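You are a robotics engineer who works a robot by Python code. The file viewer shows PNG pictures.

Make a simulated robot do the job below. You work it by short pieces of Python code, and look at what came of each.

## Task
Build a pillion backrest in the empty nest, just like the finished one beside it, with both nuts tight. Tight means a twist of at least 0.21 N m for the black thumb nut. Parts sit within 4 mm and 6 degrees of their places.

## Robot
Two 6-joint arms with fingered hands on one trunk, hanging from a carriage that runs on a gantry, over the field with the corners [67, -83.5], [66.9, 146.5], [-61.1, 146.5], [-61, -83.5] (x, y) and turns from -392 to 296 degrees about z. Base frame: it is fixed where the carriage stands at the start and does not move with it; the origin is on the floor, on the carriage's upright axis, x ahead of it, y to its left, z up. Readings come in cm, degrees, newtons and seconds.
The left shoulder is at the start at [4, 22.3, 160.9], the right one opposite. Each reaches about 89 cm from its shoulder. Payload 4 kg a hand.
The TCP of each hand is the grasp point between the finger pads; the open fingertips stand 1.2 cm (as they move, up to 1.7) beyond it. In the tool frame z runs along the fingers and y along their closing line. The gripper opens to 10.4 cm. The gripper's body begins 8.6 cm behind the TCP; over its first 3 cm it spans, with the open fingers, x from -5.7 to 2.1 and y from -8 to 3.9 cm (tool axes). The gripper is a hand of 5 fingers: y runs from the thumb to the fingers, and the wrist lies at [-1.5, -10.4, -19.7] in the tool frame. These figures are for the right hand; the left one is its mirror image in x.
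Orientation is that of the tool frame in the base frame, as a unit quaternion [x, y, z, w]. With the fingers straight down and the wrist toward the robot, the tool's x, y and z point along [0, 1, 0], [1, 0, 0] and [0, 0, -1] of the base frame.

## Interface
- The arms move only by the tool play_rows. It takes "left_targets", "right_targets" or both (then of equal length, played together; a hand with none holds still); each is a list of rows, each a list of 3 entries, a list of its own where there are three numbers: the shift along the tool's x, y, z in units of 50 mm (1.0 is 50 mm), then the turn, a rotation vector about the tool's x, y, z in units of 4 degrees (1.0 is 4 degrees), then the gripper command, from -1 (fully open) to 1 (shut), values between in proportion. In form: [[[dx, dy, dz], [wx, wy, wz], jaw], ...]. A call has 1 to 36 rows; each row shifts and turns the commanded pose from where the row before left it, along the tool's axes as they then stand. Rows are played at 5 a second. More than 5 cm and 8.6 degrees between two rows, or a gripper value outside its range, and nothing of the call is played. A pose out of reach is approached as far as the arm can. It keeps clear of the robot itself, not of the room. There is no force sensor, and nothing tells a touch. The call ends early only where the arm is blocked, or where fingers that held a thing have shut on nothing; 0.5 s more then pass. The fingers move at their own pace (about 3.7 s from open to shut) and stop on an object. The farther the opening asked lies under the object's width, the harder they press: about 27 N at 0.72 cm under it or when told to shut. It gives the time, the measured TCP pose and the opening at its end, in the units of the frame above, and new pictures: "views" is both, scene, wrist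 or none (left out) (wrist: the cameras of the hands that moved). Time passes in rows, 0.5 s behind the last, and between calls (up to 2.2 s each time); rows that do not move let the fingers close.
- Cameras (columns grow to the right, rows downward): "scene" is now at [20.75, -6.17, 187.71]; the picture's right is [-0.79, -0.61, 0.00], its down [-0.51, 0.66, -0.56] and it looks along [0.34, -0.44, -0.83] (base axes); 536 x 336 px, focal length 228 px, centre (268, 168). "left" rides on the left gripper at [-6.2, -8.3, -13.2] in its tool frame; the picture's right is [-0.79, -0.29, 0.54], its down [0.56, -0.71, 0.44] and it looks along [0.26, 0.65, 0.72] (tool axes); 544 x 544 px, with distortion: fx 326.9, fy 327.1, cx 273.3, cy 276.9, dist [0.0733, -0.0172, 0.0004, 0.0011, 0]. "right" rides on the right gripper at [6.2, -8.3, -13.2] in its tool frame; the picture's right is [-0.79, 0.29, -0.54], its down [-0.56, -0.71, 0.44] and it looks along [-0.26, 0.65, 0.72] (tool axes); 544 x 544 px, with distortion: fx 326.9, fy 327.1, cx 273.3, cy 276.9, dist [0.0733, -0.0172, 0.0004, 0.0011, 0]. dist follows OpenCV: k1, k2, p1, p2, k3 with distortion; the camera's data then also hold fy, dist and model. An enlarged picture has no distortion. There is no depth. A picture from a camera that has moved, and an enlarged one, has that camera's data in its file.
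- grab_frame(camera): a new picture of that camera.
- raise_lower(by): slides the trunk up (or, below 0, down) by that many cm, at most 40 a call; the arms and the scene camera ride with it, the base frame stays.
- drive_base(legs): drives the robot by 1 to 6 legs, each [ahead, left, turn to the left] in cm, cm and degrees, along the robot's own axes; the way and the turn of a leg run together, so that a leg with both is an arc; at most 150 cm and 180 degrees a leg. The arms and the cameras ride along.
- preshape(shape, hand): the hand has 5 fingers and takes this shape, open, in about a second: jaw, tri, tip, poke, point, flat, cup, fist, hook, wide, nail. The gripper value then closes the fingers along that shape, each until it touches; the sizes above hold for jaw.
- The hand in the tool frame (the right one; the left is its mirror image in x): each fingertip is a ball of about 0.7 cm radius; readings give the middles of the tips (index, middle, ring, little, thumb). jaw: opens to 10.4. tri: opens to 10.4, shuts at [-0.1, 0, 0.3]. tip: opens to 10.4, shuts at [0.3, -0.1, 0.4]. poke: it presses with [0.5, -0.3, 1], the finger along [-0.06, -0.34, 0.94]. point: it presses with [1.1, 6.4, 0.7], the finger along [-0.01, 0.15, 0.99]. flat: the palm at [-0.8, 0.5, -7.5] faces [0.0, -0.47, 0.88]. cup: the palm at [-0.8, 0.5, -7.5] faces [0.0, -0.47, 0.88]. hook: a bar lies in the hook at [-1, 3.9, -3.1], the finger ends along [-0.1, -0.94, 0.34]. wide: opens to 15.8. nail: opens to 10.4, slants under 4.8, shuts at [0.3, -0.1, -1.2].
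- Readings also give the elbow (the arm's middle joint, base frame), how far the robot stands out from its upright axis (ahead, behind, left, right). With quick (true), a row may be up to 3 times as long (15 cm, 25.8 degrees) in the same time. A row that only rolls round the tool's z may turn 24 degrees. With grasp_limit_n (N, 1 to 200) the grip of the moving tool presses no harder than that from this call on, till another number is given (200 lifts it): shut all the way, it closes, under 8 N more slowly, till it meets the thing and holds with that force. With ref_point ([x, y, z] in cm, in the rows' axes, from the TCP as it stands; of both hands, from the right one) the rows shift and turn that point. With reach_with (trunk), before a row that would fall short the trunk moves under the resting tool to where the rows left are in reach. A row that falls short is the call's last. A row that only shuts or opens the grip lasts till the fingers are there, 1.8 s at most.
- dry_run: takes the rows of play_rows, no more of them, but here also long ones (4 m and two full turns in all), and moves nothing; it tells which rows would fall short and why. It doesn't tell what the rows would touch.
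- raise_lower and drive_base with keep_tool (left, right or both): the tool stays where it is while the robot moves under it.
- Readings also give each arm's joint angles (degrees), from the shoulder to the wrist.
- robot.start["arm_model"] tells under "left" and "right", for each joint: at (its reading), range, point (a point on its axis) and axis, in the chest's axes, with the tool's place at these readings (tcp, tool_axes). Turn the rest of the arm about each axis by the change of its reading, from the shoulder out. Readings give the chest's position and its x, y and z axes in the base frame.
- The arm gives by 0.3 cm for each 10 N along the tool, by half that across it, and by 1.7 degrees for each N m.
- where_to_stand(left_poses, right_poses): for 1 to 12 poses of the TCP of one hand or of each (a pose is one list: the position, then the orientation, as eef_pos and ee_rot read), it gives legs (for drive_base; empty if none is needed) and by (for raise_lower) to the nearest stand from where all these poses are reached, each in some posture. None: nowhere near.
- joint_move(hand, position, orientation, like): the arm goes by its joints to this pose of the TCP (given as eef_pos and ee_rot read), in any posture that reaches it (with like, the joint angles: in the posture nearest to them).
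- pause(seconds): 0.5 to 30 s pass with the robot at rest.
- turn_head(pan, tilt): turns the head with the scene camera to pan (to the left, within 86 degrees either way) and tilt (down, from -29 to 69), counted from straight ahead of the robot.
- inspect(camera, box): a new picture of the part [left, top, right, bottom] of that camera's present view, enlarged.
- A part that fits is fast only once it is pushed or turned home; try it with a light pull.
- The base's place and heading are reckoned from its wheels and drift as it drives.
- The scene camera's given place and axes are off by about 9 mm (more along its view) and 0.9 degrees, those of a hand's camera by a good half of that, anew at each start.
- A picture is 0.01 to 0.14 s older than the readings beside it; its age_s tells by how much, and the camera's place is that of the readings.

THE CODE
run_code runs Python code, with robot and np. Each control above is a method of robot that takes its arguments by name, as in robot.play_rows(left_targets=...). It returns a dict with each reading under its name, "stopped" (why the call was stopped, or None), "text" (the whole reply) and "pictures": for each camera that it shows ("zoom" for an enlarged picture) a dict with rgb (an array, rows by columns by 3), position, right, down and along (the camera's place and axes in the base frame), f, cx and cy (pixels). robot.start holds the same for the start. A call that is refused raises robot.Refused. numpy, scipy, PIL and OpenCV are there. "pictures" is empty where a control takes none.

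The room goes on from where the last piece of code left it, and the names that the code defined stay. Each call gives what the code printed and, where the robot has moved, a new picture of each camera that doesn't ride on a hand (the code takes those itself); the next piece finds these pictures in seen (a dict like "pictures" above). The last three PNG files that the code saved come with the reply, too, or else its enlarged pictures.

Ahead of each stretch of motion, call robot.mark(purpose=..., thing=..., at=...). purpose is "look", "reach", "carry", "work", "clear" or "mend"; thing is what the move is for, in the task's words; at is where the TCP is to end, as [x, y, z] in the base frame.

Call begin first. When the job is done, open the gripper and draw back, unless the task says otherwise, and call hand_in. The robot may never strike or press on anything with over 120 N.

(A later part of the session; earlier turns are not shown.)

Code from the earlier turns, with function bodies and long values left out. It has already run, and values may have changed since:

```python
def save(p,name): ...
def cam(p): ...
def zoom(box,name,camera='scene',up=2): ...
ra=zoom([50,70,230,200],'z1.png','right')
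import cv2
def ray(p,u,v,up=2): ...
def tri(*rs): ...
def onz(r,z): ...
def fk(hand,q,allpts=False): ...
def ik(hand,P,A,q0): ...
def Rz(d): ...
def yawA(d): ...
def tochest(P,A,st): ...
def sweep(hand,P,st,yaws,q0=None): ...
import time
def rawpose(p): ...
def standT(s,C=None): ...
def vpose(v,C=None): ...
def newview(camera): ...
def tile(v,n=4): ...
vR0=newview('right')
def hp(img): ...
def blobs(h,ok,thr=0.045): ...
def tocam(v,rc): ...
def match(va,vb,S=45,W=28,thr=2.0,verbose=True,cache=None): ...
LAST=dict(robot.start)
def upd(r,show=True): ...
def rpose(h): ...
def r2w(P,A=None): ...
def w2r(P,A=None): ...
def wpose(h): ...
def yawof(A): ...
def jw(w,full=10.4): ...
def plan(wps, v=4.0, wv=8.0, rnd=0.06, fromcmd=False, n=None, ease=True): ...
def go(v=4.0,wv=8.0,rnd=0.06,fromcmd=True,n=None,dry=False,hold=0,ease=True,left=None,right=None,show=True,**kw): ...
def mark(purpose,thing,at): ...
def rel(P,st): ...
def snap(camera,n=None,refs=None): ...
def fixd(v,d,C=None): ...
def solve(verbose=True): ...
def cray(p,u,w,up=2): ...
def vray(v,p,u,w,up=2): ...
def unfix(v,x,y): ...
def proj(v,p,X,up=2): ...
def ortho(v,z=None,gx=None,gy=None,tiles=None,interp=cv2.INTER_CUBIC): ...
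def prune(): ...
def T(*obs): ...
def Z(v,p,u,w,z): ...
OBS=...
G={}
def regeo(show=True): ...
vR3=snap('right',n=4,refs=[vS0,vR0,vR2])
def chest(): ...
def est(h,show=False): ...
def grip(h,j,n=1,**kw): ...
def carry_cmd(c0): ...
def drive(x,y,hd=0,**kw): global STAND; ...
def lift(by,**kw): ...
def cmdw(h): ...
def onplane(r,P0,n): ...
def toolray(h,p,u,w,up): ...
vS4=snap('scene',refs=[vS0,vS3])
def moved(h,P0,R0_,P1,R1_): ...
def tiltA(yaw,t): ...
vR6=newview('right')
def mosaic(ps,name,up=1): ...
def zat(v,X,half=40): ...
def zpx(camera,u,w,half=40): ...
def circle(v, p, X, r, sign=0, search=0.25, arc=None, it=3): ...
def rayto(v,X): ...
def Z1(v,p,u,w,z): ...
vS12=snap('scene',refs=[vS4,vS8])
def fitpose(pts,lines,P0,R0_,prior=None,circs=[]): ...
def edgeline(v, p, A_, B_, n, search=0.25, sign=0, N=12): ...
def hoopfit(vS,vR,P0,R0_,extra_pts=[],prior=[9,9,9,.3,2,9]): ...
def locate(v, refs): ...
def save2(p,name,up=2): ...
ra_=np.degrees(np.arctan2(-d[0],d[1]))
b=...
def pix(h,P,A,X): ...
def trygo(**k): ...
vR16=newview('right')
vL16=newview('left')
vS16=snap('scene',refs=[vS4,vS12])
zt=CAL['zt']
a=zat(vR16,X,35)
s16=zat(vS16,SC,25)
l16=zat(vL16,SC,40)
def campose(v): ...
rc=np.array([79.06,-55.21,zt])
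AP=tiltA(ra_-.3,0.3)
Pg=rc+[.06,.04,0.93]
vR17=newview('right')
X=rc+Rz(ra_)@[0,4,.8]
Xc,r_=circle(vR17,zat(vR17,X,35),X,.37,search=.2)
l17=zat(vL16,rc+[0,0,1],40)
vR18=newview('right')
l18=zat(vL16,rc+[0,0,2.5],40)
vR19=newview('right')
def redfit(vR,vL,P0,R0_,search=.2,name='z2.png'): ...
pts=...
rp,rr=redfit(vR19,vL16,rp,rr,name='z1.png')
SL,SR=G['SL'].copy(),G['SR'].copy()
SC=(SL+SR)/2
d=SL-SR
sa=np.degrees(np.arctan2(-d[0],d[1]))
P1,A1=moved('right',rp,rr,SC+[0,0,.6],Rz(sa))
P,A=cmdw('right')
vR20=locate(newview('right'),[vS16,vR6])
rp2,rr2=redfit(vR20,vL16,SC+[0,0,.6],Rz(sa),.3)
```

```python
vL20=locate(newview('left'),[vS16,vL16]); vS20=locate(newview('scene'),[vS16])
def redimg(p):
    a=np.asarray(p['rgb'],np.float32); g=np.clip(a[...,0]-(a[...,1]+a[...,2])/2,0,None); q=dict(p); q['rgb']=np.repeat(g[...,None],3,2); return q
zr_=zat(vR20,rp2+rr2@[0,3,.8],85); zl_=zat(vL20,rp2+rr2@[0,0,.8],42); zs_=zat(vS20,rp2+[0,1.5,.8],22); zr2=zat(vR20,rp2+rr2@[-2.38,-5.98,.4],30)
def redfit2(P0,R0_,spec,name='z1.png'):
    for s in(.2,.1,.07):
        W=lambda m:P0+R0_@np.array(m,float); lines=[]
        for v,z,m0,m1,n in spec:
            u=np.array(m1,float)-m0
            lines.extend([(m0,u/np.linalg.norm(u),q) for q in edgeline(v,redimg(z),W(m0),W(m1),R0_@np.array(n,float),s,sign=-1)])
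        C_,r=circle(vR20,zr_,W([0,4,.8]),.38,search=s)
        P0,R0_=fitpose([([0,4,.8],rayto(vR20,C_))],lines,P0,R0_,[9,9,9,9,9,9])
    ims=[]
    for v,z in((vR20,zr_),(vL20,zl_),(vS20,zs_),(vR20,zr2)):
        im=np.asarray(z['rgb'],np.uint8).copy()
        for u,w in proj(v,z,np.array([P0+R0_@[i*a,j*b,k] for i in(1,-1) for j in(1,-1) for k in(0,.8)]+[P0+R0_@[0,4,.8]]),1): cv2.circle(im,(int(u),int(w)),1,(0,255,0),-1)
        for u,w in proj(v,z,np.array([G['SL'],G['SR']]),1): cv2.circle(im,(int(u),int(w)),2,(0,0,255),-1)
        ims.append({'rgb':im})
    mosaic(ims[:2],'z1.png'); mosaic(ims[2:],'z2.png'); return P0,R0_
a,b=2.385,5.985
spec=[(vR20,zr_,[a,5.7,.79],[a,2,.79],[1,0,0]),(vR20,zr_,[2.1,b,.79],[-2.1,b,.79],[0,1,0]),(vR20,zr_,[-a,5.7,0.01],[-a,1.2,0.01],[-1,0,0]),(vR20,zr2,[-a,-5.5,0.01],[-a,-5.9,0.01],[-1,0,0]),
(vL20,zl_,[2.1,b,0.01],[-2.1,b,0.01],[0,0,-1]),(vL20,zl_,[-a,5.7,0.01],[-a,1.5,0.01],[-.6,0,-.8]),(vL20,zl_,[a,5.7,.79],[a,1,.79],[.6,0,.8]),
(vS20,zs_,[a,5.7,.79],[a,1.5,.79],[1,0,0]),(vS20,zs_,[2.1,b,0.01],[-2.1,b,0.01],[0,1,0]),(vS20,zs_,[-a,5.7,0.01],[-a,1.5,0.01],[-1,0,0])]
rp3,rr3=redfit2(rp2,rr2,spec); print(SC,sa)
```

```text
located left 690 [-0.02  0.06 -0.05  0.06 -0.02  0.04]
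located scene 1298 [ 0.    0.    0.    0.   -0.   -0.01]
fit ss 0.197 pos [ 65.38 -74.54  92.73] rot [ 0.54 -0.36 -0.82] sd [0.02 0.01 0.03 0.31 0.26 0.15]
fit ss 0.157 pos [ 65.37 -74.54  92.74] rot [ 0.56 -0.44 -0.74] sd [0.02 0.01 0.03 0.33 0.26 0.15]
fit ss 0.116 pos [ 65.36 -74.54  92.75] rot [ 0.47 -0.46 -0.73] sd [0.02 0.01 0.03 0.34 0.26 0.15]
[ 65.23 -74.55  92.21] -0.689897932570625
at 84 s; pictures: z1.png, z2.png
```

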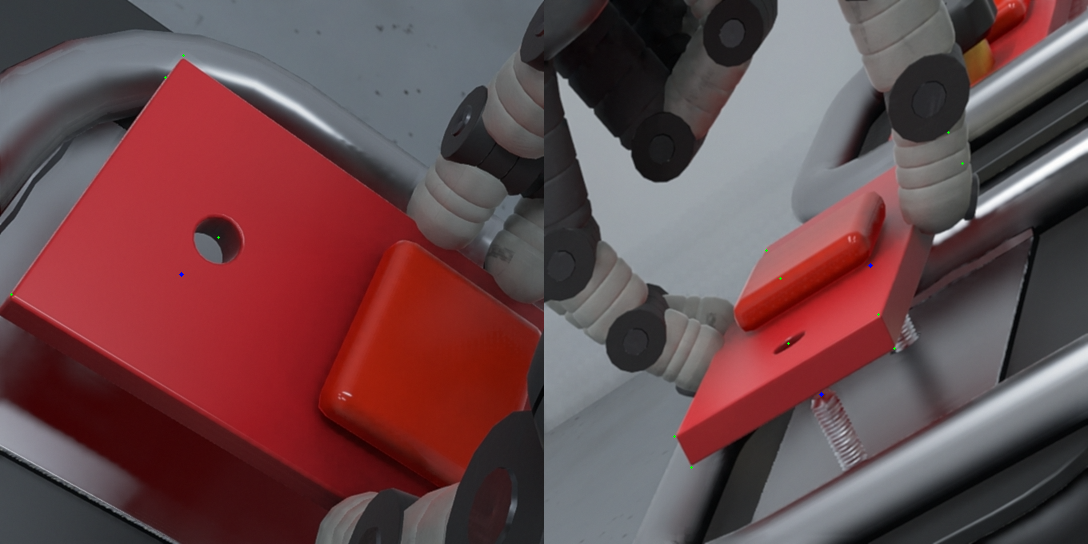

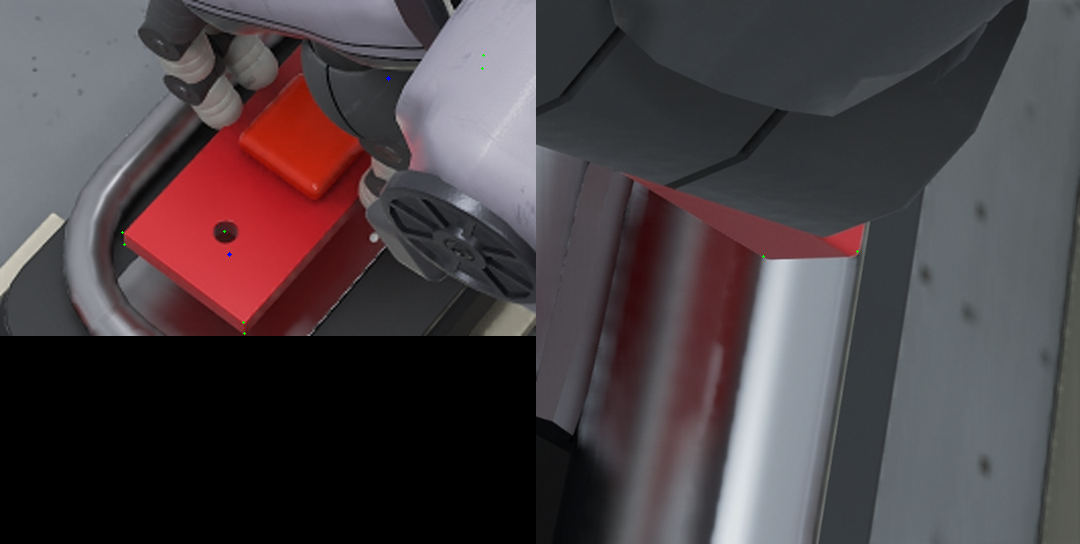

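```python
P1,A1=moved('right',rp3,rr3,SC+[0,0,.2],Rz(sa))
mark('carry','red plate',P1-[0,0,2.25])
trygo(right=[(P1,A1,1),(P1-[0,0,.85],A1,1)],v=[.15,.3],rnd=0.02)
vR21=newview('right'); m0=redimg(vR20['full'])['rgb'][250:345,120:230,0]>50; m1=redimg(vR21['full'])['rgb'][250:345,120:230,0]>50
print((m0^m1).sum(),LAST['right_fingertips'])
mosaic([zpx('right',205,325,85),zat(vL20,SC,42)],'z1.png')
```

```text
t 85.7 stopped None
  left world [ 61.79 -22.73  98.03] yaw -58.0 z [ 11.34 -18.28] w 3.7 q [-7.2, 4.3, 0.0, 118.0, 52.3, -74.7, -53.6]
  right world [ 65.83 -74.56  92.7 ] yaw 0.3 z [ 0.09 -1.54] w 4.06 q [-5.8, 22.5, 0.0, 103.7, 17.5, -60.2, 5.8]
  base [19.74, -35.79, 0.1] chest [19.98, -35.89, 142.83]
   right meas-cmd [-0.05 -0.1  -0.07] [-0.11 -0.58  0.43]
87 [[0.79, 2.35, 0.42], [-1.07, 2.39, 0.41], [-2.64, -0.51, -6.45], [-4.31, -0.71, -7.03], [-0.12, -3.5, 0.36]]
at 86 s; pictures: scene, z1.png
```

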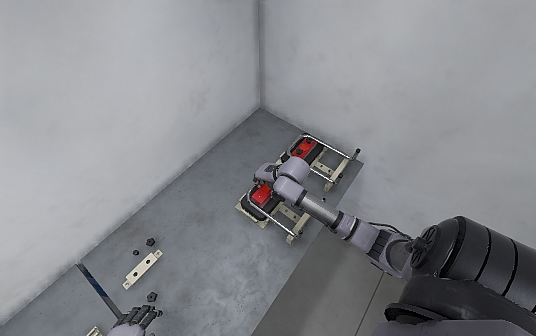

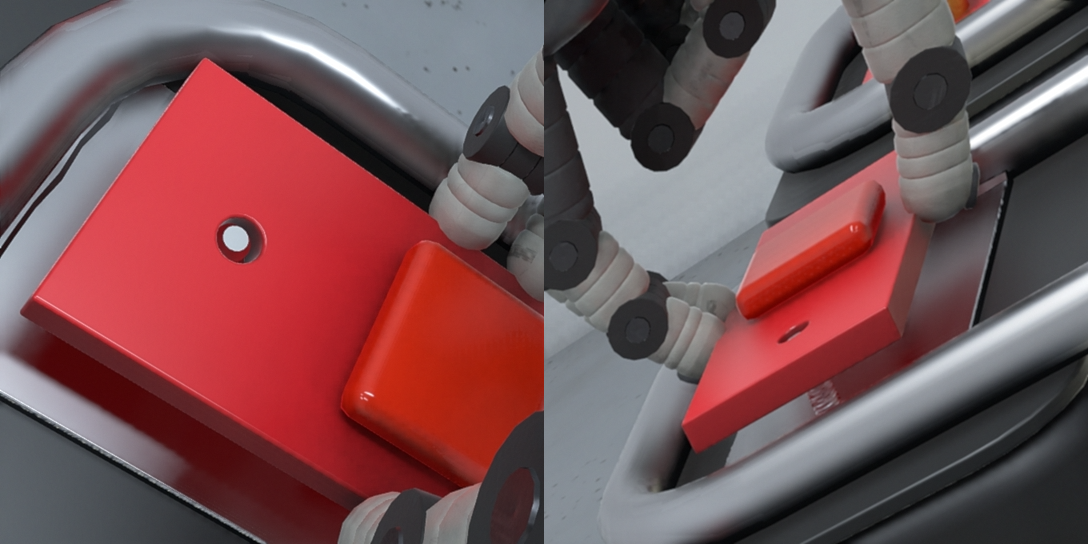

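```python
P,A=cmdw('right')
trygo(right=[(P-[0,0,1.35],A,1)],v=.5)
a=zpx('right',205,325,85)
mark('clear','red plate',P+[0,0,4])
P,A=cmdw('right')
trygo(right=[(P+[-.45,0,.1],A,jw(5.4))],n=3,show=False); print(LAST['right_fingertips'],LAST['right_width'])
mosaic([a,zpx('right',205,325,85),zat(vL20,SC,42)],'z1.png')
```

```text
t 87.2 stopped None
  left world [ 61.8  -22.73  98.03] yaw -58.0 z [ 11.34 -18.28] w 3.7 q [-7.2, 4.3, 0.0, 118.0, 52.3, -74.7, -53.6]
  right world [ 65.91 -74.56  91.43] yaw 0.3 z [ 0.17 -1.62] w 4.03 q [-5.7, 21.5, 0.0, 101.5, 17.1, -58.1, 4.7]
  base [19.74, -35.79, 0.1] chest [19.98, -35.9, 142.84]
   right meas-cmd [ 0.03 -0.1   0.01] [-0.19 -0.66  0.43]
[[0.85, 3.05, 0.51], [-1.02, 3.05, 0.42], [-2.61, -0.47, -6.36], [-4.3, -0.72, -6.86], [0.03, -3.88, 0.34]] 5.12
at 88 s; pictures: scene, z1.png
```

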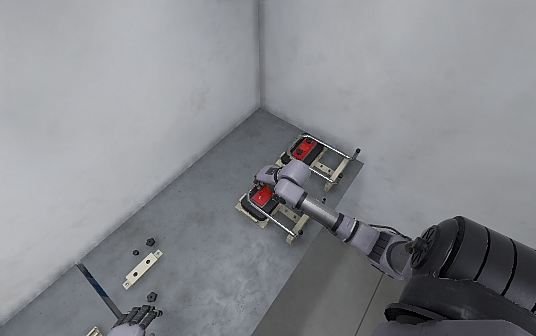

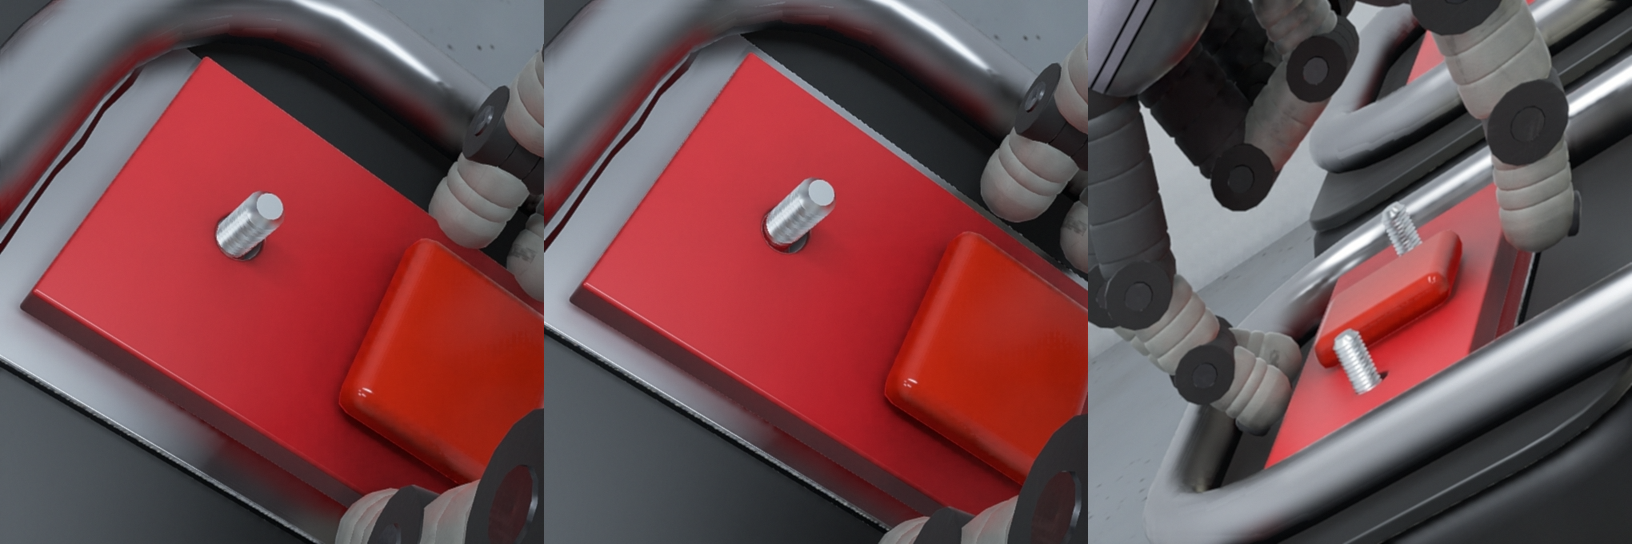

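```python
def patch(v,p,X,half=2.5,res=0.01):
    gx,gy=np.meshgrid(X[0]+np.arange(half,-half,-res),X[1]+np.arange(half,-half,-res),indexing='ij')
    im=ortho(v,X[2],gx,gy,p if isinstance(p,list) else [p]); n=im.shape[0]//2; im=(255*np.clip(im/170.,0,1)**.7).astype(np.uint8)
    cv2.drawMarker(im,(n,n),(0,255,0),cv2.MARKER_CROSS,10,1); return {'rgb':im}
ps=[]
for k in['nut1','nut2','plug1','plug2']:
    X=np.r_[G[k][:2],zt+2.2]; print(k,X); ps.append(patch(vS20,zat(vS20,X,15),X))
mosaic(ps[:2],'z1.png'); mosaic(ps[2:],'z2.png')
l20p=zat(vL20,G['plug1']-[0,0,1],30); mosaic([l20p,patch(vR0,ra,np.r_[G['nut1'][:2],zt+2.2]),patch(vR3,vR3['tiles'],np.r_[G['nut2'][:2],zt+2.2])],'z3.png')
```

```text
nut1 [ 71.71 -24.3   87.23]
nut2 [ 86.49 -34.57  87.23]
plug1 [ 66.26 -22.96  87.23]
plug2 [ 87.34 -29.11  87.23]
at 88 s; pictures: z1.png, z2.png, z3.png
```

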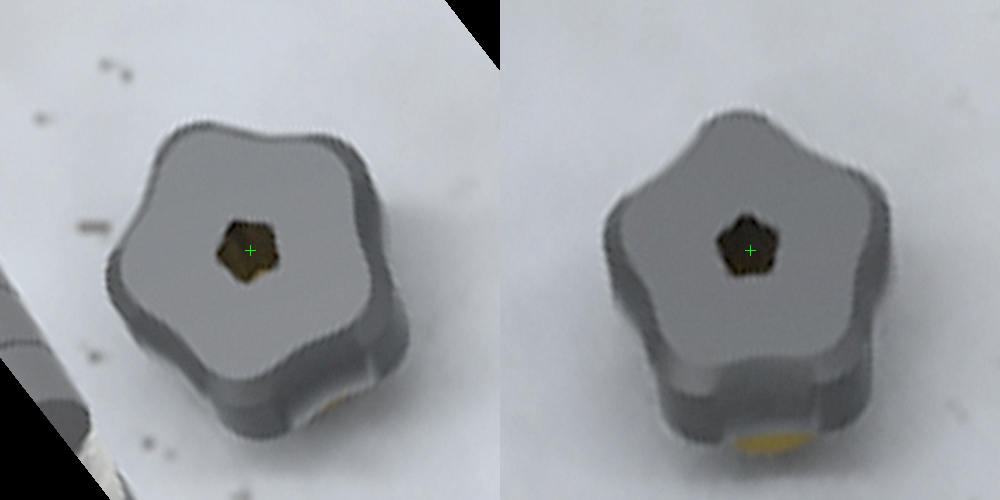

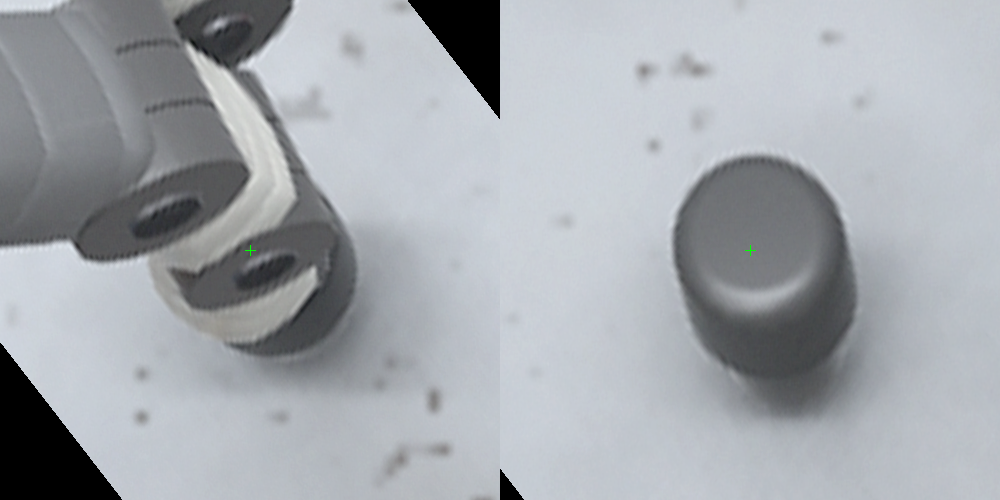

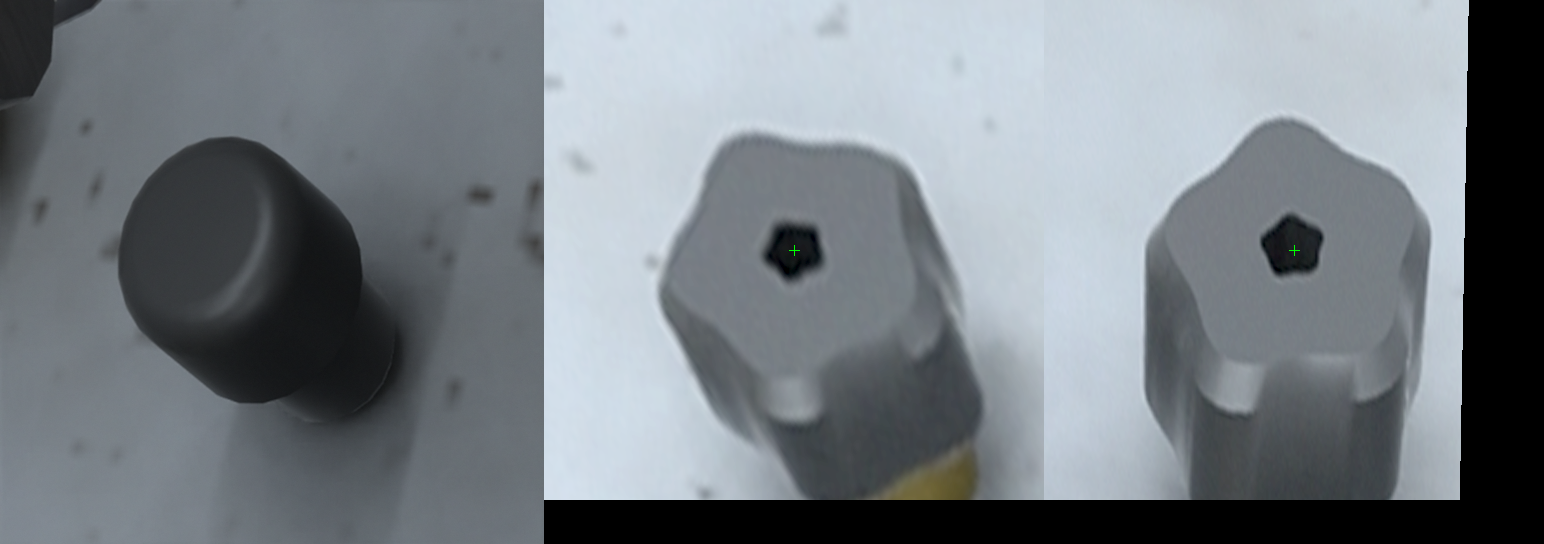

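```python
def yrange(P,st,step=10):
    out=[]
    for sg in(1,-1):
        q=[0,10,0,90,5,-50,0]; last=None
        for y in range(0,181,step):
            p,a=tochest(P,yawA(sg*y),st); q,e=ik('right',p,a,q)
            if e>.01 or q[1]<-9 or abs(q[5])>110 or q[3]<20 or abs(q[6])>166: break
            last=sg*y
        out.append(last)
    return out
t0=time.time()
for x in(14,20,26):
  for y in(-36,-44):
    for z in(143,150,157):
        st=(x,y,z,0); print(st,yrange([65.3,-70.5,93.5],st),yrange([65.2,-78.5,93.5],st))
print(time.time()-t0)
for st in[(20,-8,143,0),(20,-8,150,0),(26,-8,150,0),(26,-16,143,0),(22,-14,143,0)]:
    print(st);sweep('right',[71.7,-24.3,87],st,[27,99]);sweep('right',[86.5,-34.6,87],st,[5,77]);sweep('right',[87.3,-29.1,87],st,[0]);sweep('right',[66.3,-23,87],st,[60])
print(robot.where_to_stand(right_poses=[[98,-30,87,.707,.707,0,0]])['text'])
```

```text
(14, -36, 143, 0) [110, -130] [100, -150]
(14, -36, 150, 0) [100, -130] [70, -120]
(14, -36, 157, 0) [60, -100] [40, -90]
(14, -44, 143, 0) [110, -30] [110, -130]
(14, -44, 150, 0) [110, -40] [100, -130]
(14, -44, 157, 0) [80, -60] [60, -100]
(20, -36, 143, 0) [100, -120] [100, -120]
(20, -36, 150, 0) [150, -160] [110, -170]
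(20, -36, 157, 0) [100, -130] [70, -130]
(20, -44, 143, 0) [100, -20] [100, -120]
(20, -44, 150, 0) [120, -30] [140, -160]
(20, -44, 157, 0) [120, -40] [100, -130]
(26, -36, 143, 0) [100, -110] [110, -110]
(26, -36, 150, 0) [110, -130] [120, -140]
(26, -36, 157, 0) [150, -160] [110, -170]
(26, -44, 143, 0) [100, -10] [100, -110]
(26, -44, 150, 0) [110, -20] [110, -130]
(26, -44, 157, 0) [160, -40] [150, -160]
7.573328018188477
(20, -8, 143, 0)
right [71.7, -24.3, 87] yaw 27 [  8.  -8.   0.  85.   9. -61. -30.] err 0.00 elb [ 32. -25. 110.] wr [ 63. -30. 107.]
right [71.7, -24.3, 87] yaw 99 [ 31.  -1.   0.  56.  36. -93. -98.] err 0.00 elb [ 44. -30. 115.] wr [ 75. -34. 107.]
right [86.5, -34.6, 87] yaw 5 [ 37.   0.   0.  40.   5. -40.  -8.] err 0.00 elb [ 47. -31. 117.] wr [ 76. -37. 107.]
right [86.5, -34.6, 87] yaw 77 [ 54.   7.   0.  18.  43. -67. -97.] err 5.46 elb [ 53. -35. 125.] wr [ 80. -43. 109.]
right [87.3, -29.1, 87] yaw 0 [ 38.  -6.   0.  35.  -9. -37.   8.] err 0.00 elb [ 48. -27. 118.] wr [ 77. -31. 107.]
right [66.3, -23, 87] yaw 60 [  7.  -4.   0.  90.  28. -78. -61.] err 0.00 elb [ 31. -28. 109.] wr [ 62. -33. 107.]
(20, -8, 150, 0)
right [71.7, -24.3, 87] yaw 27 [ 11.  -7.   0.  69.  13. -48. -34.] err 0.00 elb [ 33. -26. 117.] wr [ 63. -30. 107.]
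right [71.7, -24.3, 87] yaw 99 [  45.   -1.    0.   17.   38.  -72. -114.] err 0.42 elb [ 50. -30. 128.] wr [ 74. -34. 107.]
right [86.5, -34.6, 87] yaw 5 [ 45.   0.   0.  12.   9. -19. -13.] err 2.08 elb [ 51. -30. 128.] wr [ 74. -37. 108.]
right [86.5, -34.6, 87] yaw 77 [  49.    7.    0.   18.   44.  -60. -101.] err 8.67 elb [ 52. -34. 130.] wr [ 77. -42. 111.]
right [87.3, -29.1, 87] yaw 0 [ 45.  -5.   0.   8. -18. -15.  18.] err 2.50 elb [ 50. -27. 128.] wr [ 75. -31. 108.]
right [66.3, -23, 87] yaw 60 [  9.  -3.   0.  75.  31. -67. -68.] err 0.00 elb [ 32. -28. 117.] wr [ 62. -33. 107.]
(26, -8, 150, 0)
right [71.7, -24.3, 87] yaw 27 [  0.  -8.   0.  82.  12. -50. -34.] err 0.00 elb [ 33. -25. 116.] wr [ 63. -30. 107.]
right [71.7, -24.3, 87] yaw 99 [  22.   -1.    0.   57.   36.  -86. -103.] err 0.00 elb [ 46. -30. 119.] wr [ 75. -34. 107.]
right [86.5, -34.6, 87] yaw 5 [ 27.   0.   0.  42.   6. -33.  -9.] err 0.00 elb [ 49. -31. 121.] wr [ 76. -37. 107.]
right [86.5, -34.6, 87] yaw 77 [  47.    8.    0.   18.   46.  -63. -102.] err 4.66 elb [ 57. -35. 129.] wr [ 81. -44. 109.]
right [87.3, -29.1, 87] yaw 0 [ 29.  -6.   0.  37. -11. -29.   9.] err 0.00 elb [ 49. -27. 121.] wr [ 77. -31. 107.]
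right [66.3, -23, 87] yaw 60 [ -2.  -4.   0.  87.  30. -69. -68.] err 0.00 elb [ 32. -28. 116.] wr [ 62. -33. 107.]
(26, -16, 143, 0)
right [71.7, -24.3, 87] yaw 27 [ -1. -23.   0.  92.  -3. -59. -33.] err 0.00 elb [ 32. -25. 111.] wr [ 63. -30. 107.]
right [71.7, -24.3, 87] yaw 99 [ 18. -11.   0.  74.  26. -96. -93.] err 0.00 elb [ 43. -32. 112.] wr [ 75. -34. 107.]
right [86.5, -34.6, 87] yaw 5 [ 22.  -8.   0.  63.  -7. -48.  -2.] err 0.00 elb [ 45. -33. 112.] wr [ 76. -37. 107.]
right [86.5, -34.6, 87] yaw 77 [ 52.   2.   0.  18.  41. -67. -94.] err 0.28 elb [ 59. -39. 124.] wr [ 85. -45. 107.]
right [87.3, -29.1, 87] yaw 0 [ 24. -15.   0.  56. -21. -44.  12.] err 0.00 elb [ 46. -30. 114.] wr [ 77. -31. 107.]
right [66.3, -23, 87] yaw 60 [ -3. -19.   0.  98.  14. -78. -65.] err 0.00 elb [ 31. -27. 110.] wr [ 62. -33. 107.]
(22, -14, 143, 0)
right [71.7, -24.3, 87] yaw 27 [  5. -18.   0.  86.   0. -59. -31.] err 0.00 elb [ 32. -26. 111.] wr [ 63. -30. 107.]
right [71.7, -24.3, 87] yaw 99 [ 26.  -8.   0.  63.  30. -93. -95.] err 0.00 elb [ 44. -32. 114.] wr [ 75. -34. 107.]
right [86.5, -34.6, 87] yaw 5 [ 30.  -6.   0.  50.  -4. -43.  -2.] err 0.00 elb [ 46. -33. 115.] wr [ 76. -37. 107.]
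right [86.5, -34.6, 87] yaw 77 [ 53.   3.   0.  18.  41. -66. -94.] err 3.28 elb [ 55. -38. 125.] wr [ 82. -44. 108.]
right [87.3, -29.1, 87] yaw 0 [ 33. -11.   0.  42. -18. -39.  13.] err 0.00 elb [ 47. -29. 116.] wr [ 77. -31. 107.]
right [66.3, -23, 87] yaw 60 [  4. -14.   0.  92.  18. -78. -62.] err 0.00 elb [ 31. -28. 110.] wr [ 62. -33. 107.]
legs: [[15.0, 0.0, 0.0], [0.0, 0.0, 15.0]]
by: -20.0
at 88 s; pictures: scene
```

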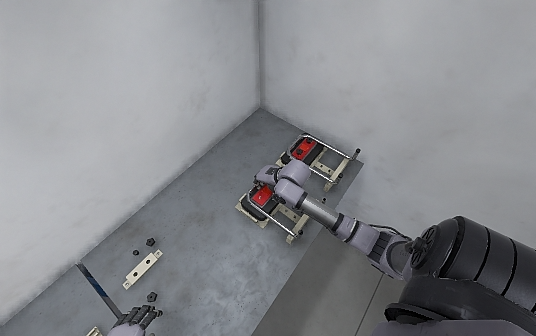

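```python
N2=np.array([86.52,-34.54,zt+2.2]); N1=np.array([71.71,-24.28,zt+2.2])
P,A=cmdw('right'); c0=chest()[0]; off=np.array([20,-14,c0[2]])-c0
trygo(right=[(P+[0,0,3.5],A,jw(5.4)),(P+[7,5,4],yawA(2),jw(4.2)),(N2+[0,0,4.5]-off,yawA(5),jw(4.2))],v=[1.8,4,4],rnd=.04,show=False)
vS21=newview('scene'); s21=zat(vS21,SC,25); save2(s21,'z1.png'); vL21=locate(newview('left'),[vS16,vL16]); l21=zat(vL21,SC,40); save2(l21,'z2.png')
mark('reach','black thumb nut',N2)
drive(20,-14); print(LAST['right_fingertips'])
vR22=locate(newview('right'),[vS16,vS4]); vL22=newview('left')
mosaic([vL22['full'],vR22['full'],patch(vR22,zat(vR22,N2,45),N2)],'r.png'); print(campose(vR22)[0],cmdw('right')[0])
```

```text
located left 624 [-0.02  0.06 -0.06  0.05 -0.02  0.04]
t 92.9 stopped None
  left world [61.91 -1.04 97.98] yaw -57.8 z [ 11.46 -18.23] w 3.7 q [-7.2, 4.3, 0.0, 118.0, 52.3, -74.7, -53.6]
  right world [ 86.37 -34.59  91.65] yaw 5.2 z [ 0.1 -0.4] w 4.25 q [32.2, -5.6, 0.0, 55.6, -4.0, -50.9, -2.0]
  base [19.77, -14.23, 0.7] chest [20.0, -14.33, 142.91]
[[0.84, 2.72, 0.44], [-1.0, 2.79, 0.42], [-2.63, -0.72, -5.53], [-4.21, -0.98, -6.19], [0.03, -2.95, 0.27]]
located right 268 [-0.04  0.08 -0.07  0.11  0.01  0.07]
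[ 86.33 -34.73  91.67] [ 86.5  -34.67  91.73]
at 93 s; pictures: scene, z1.png, z2.png, r.png
```

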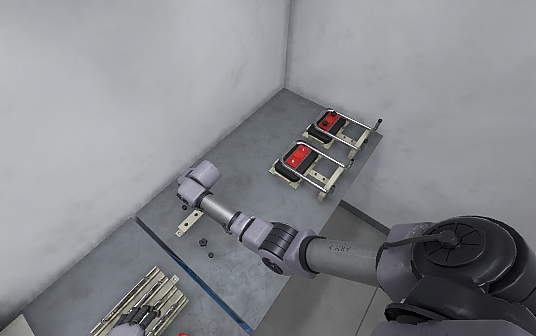

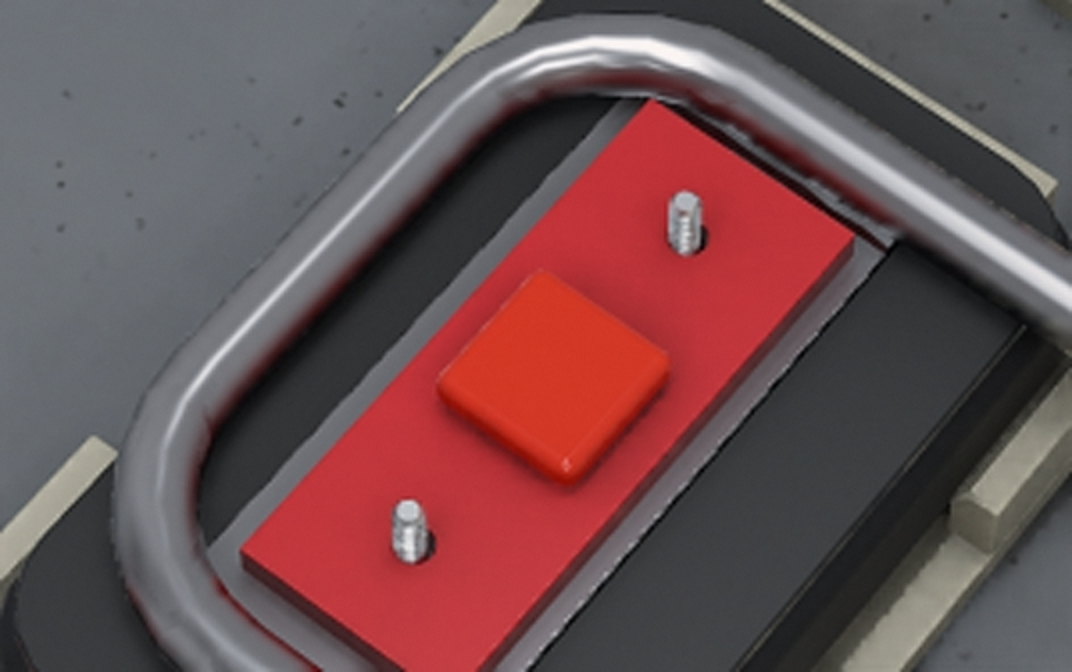

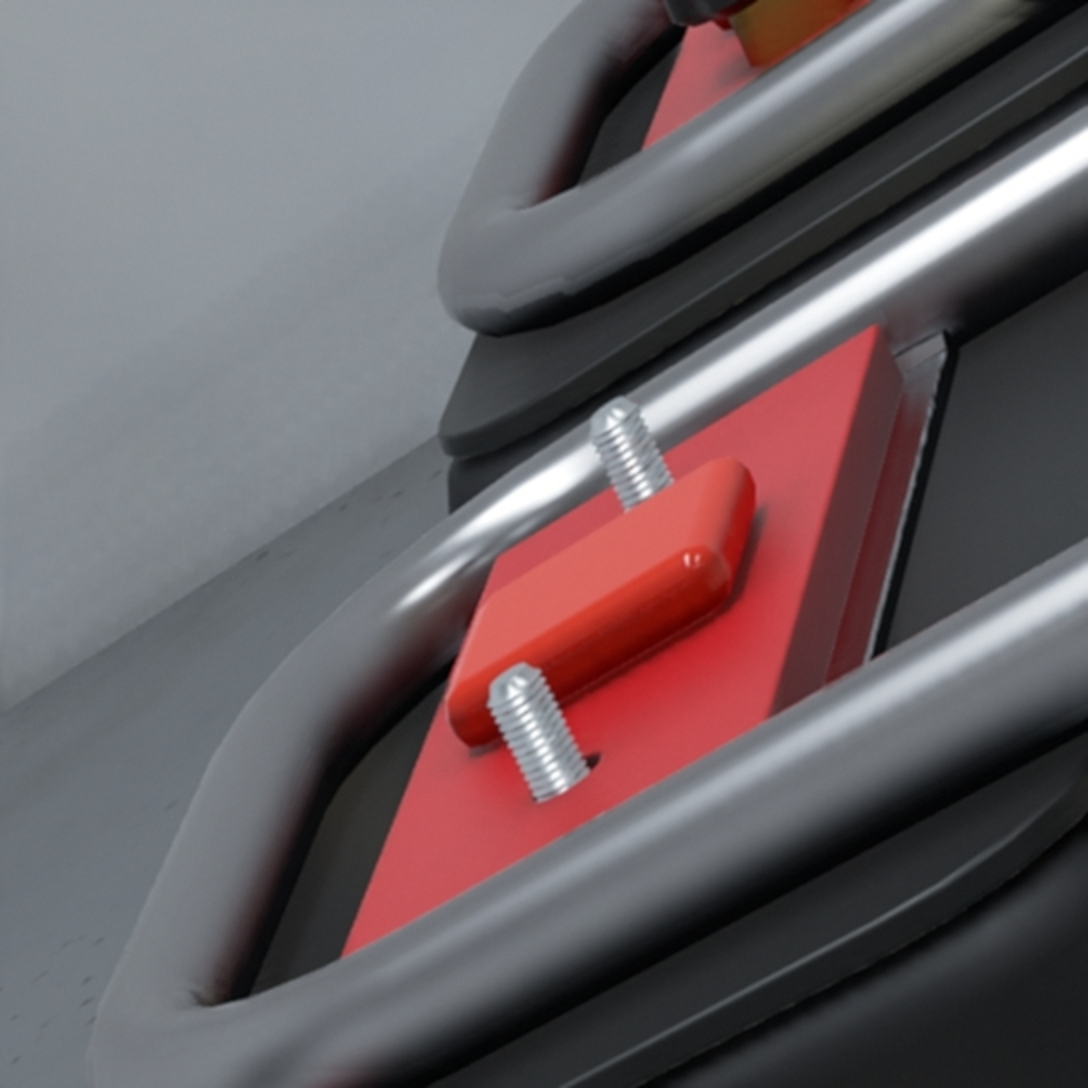

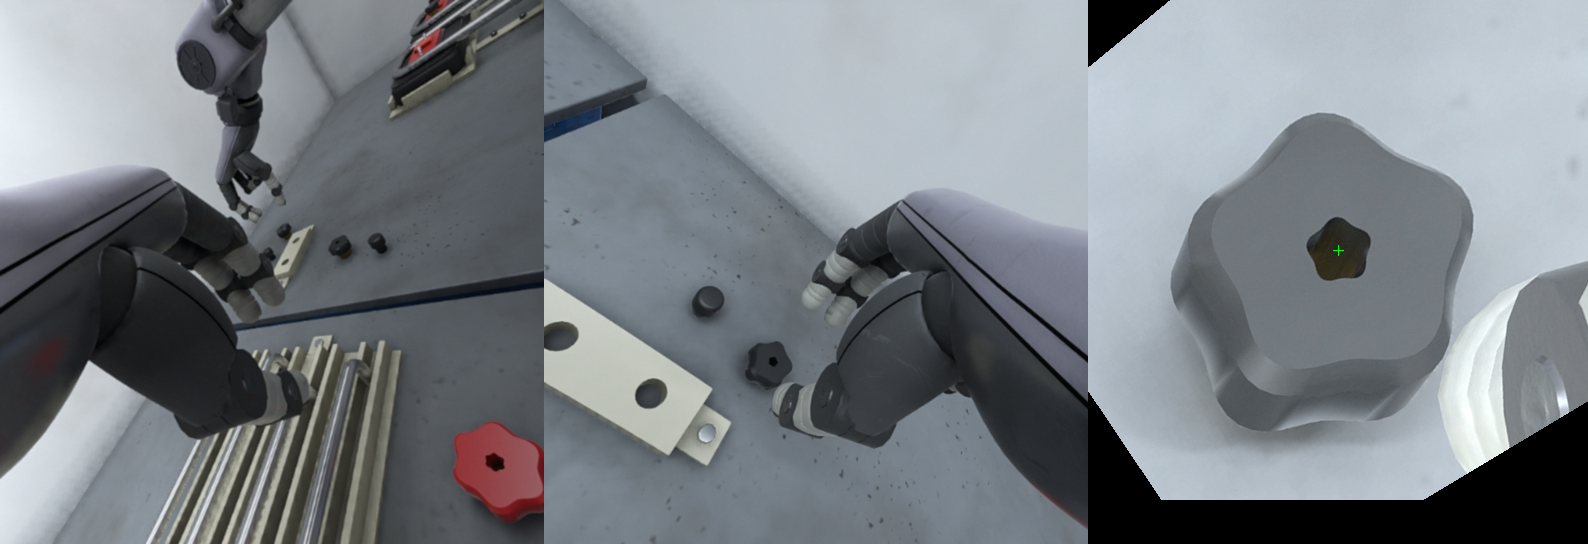

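```python
OBS['SL']=[(vS21,s21,408.5,509),(vL21,l21,512,674)]; OBS['SR']=[(vS21,s21,686,200),(vL21,l21,610,406)]
print(T(*OBS['SL']),T(*OBS['SR'])); regeo(False)
def star(v,X,half=40,z=None):
    z=z or zat(v,X,half); pt=patch(v,z,X); g=cv2.GaussianBlur(pt['rgb'][...,2].astype(np.float32),(0,0),2); g[240:260,240:260]=cv2.medianBlur(pt['rgb'][...,2],7)[240:260,240:260]
    yy,xx=np.mgrid[:500,:500]; rr=np.hypot(yy-250,xx-250); top=np.median(g[rr<85]); lo=np.percentile(g[rr<85],3)
    m=((g<(0.62*top+0.38*lo))&(rr<90)).astype(np.uint8); n,lab,st_,cen=cv2.connectedComponentsWithStats(m); k=1+np.argmax(st_[1:,4]); m=lab==k
    cx,cy=cen[k]; w=(-(yy[m]-cy))+1j*(-(xx[m]-cx)); ph=np.degrees(np.angle((w**5).sum()))/5
    C_=X+np.array([(250-cy)*.01,(250-cx)*.01,0]); im=pt['rgb']
    for a in ph+72*np.arange(5): cv2.circle(im,(int(cx-130*np.sin(np.radians(a))),int(cy-130*np.cos(np.radians(a)))),3,(255,0,0),-1)
    return C_,ph,np.sqrt(m.sum()/np.pi)*.01,pt
C_,ph,r_,_=star(vR22,N2); print(C_,ph,r_)
bias=campose(vR22)[0]-cmdw('right')[0]
NT=np.array([-.07,.0,0]); A=yawA(6-.2); Pg=np.r_[C_[:2],zt+1.98]-A@NT-bias*.8
trygo(right=[(Pg+[0,0,2],A,jw(4.2)),(Pg,A,jw(4.2))],v=1.3,show=False)
vR23=newview('right'); C2,ph,r_,pt=star(vR23,N2); print(C2,ph,r_)
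if np.linalg.norm(C2-C_)<.3: grip('right',1.0,grasp_limit_n=12)
vR24=locate(newview('right'),[vS16,vR22]); locate(vL22,[vS16,vS4])
C3,ph,r_,pt=star(vR24,N2); print(C3,ph,r_); P,A=campose(vR24); print(A.T@(C3-P))
mosaic([zat(vL22,N2-[0,0,.5],22),zat(vR24,N2,70),pt],'z1.png')
```

```text
(array([ 65.17, -70.61,  92.21]), np.float64(0.03)) (array([ 65.12, -78.6 ,  92.23]), np.float64(0.02))
[ 86.52 -34.55  87.23] 5.986788440520346 0.3095339654081939
[ 86.51 -34.62  87.23] 6.502119847133718 0.3091223509104024
t 96.6 None right w 2.0 [[0.67, 1.76, 0.35], [-1.0, 1.46, 0.47], [-2.66, -0.74, -6.05], [-4.21, -0.96, -6.58], [0.01, -1.86, 0.38]]
located right 146 [-0.02  0.    0.01  0.12 -0.09  0.01]
located left 624 [-0.19 -0.02 -0.04 -0.    0.01 -0.02]
[ 86.48 -34.47  87.23] 2.3108755275450235 0.3073668398174225
[ 0.03  0.01 -0.16]
at 97 s; pictures: scene, z1.png
```

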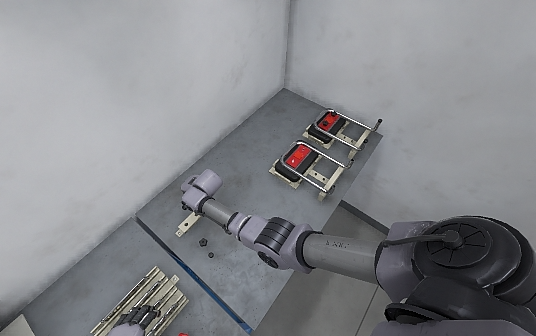

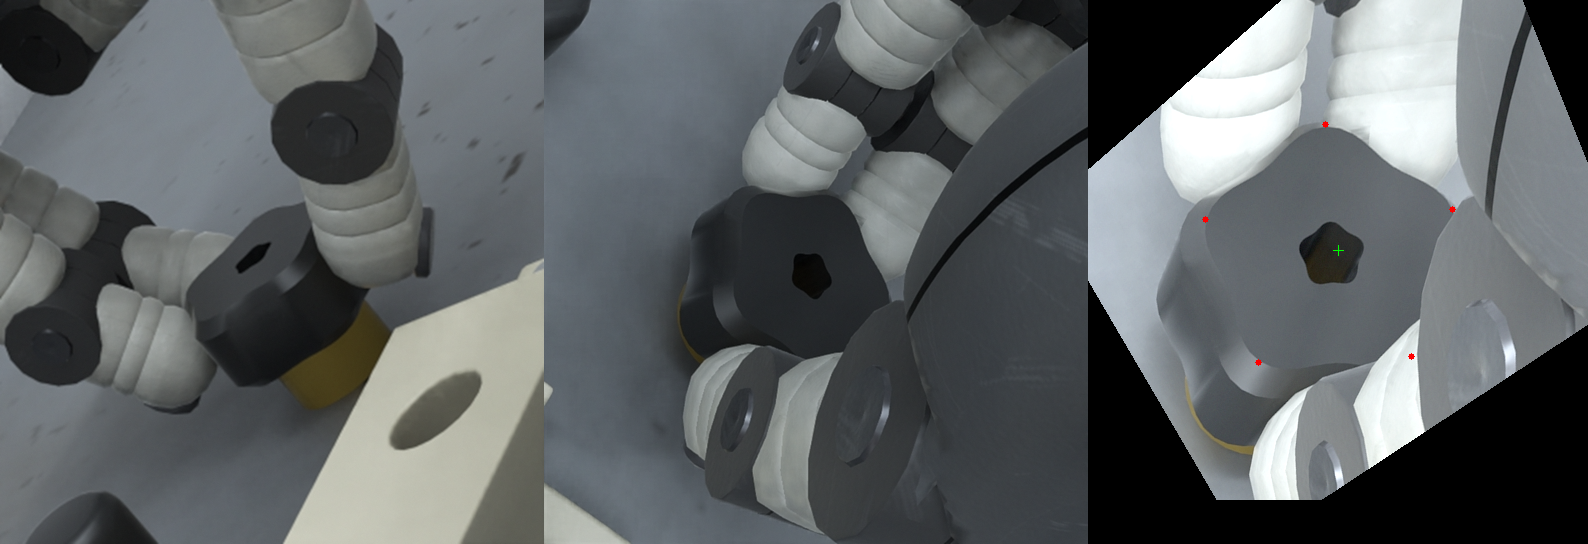

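```python
SL,SR=G['SL'].copy(),G['SR'].copy()
P,A=cmdw('right'); c0=chest()[0]; off=np.array([19,-39,c0[2]])-c0
mark('carry','black thumb nut',SR+[0,0,2])
trygo(right=[(P+[0,0,3.5],A,1),(P+[-5,-4,7.5],yawA(25),1),(SR+[0,0,3.6]-off,yawA(98),1)],v=[1.5,4,4],rnd=.04,show=False)
print(LAST['right_fingertips'],LAST['right_width'])
assert LAST['right_width']>1.7
drive(19,-39)
vR25=locate(newview('right'),[vS16,vS12]); vL25=locate(newview('left'),[vS16,vL16]); P,A=campose(vR25); print(P,A[:,2]*57.3,yawof(A),cmdw('right')[0])
X=P+A@[.03,.01,-.16]; C3,ph,r_,pt=star(vR25,X); print(C3,ph,r_,A.T@(C3-P))
l25=zat(vL25,SR+[0,0,1.5],22); save2(l25,'z1.png'); r25=zat(vR25,X-[0,0,1.5],70); save2(r25,'z2.png')
```

```text
[[0.68, 1.75, 0.3], [-1.0, 1.46, 0.47], [-2.72, -0.38, -6.56], [-4.24, -0.61, -7.05], [-0.02, -1.87, 0.36]] 2.04
t 102.9 stopped None
  left world [ 60.99 -25.75  97.96] yaw -57.8 z [ 11.46 -18.23] w 3.7 q [-7.2, 4.3, 0.0, 118.0, 52.3, -74.7, -53.6]
  right world [ 64.98 -78.56  95.8 ] yaw 98.0 z [ 0.05 -0.69] w 2.04 q [22.3, 30.3, 0.0, 76.1, 65.0, -106.8, -95.7]
  base [18.89, -38.89, 0.3] chest [19.01, -38.9, 142.99]
located right 227 [ 0.02  0.   -0.1   0.04  0.02 -0.09]
located left 701 [-0.18 -0.07 -0.02  0.04  0.03 -0.04]
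[ 65.   -78.43  95.85] [  0.03  -0.64 -57.3 ] 97.96326076177567 [ 65.07 -78.46  95.82]
[ 64.98 -78.42  96.01] 21.45596006901812 0.30534073698612885 [ 0.02  0.01 -0.16]
at 103 s; pictures: scene, z1.png, z2.png
```

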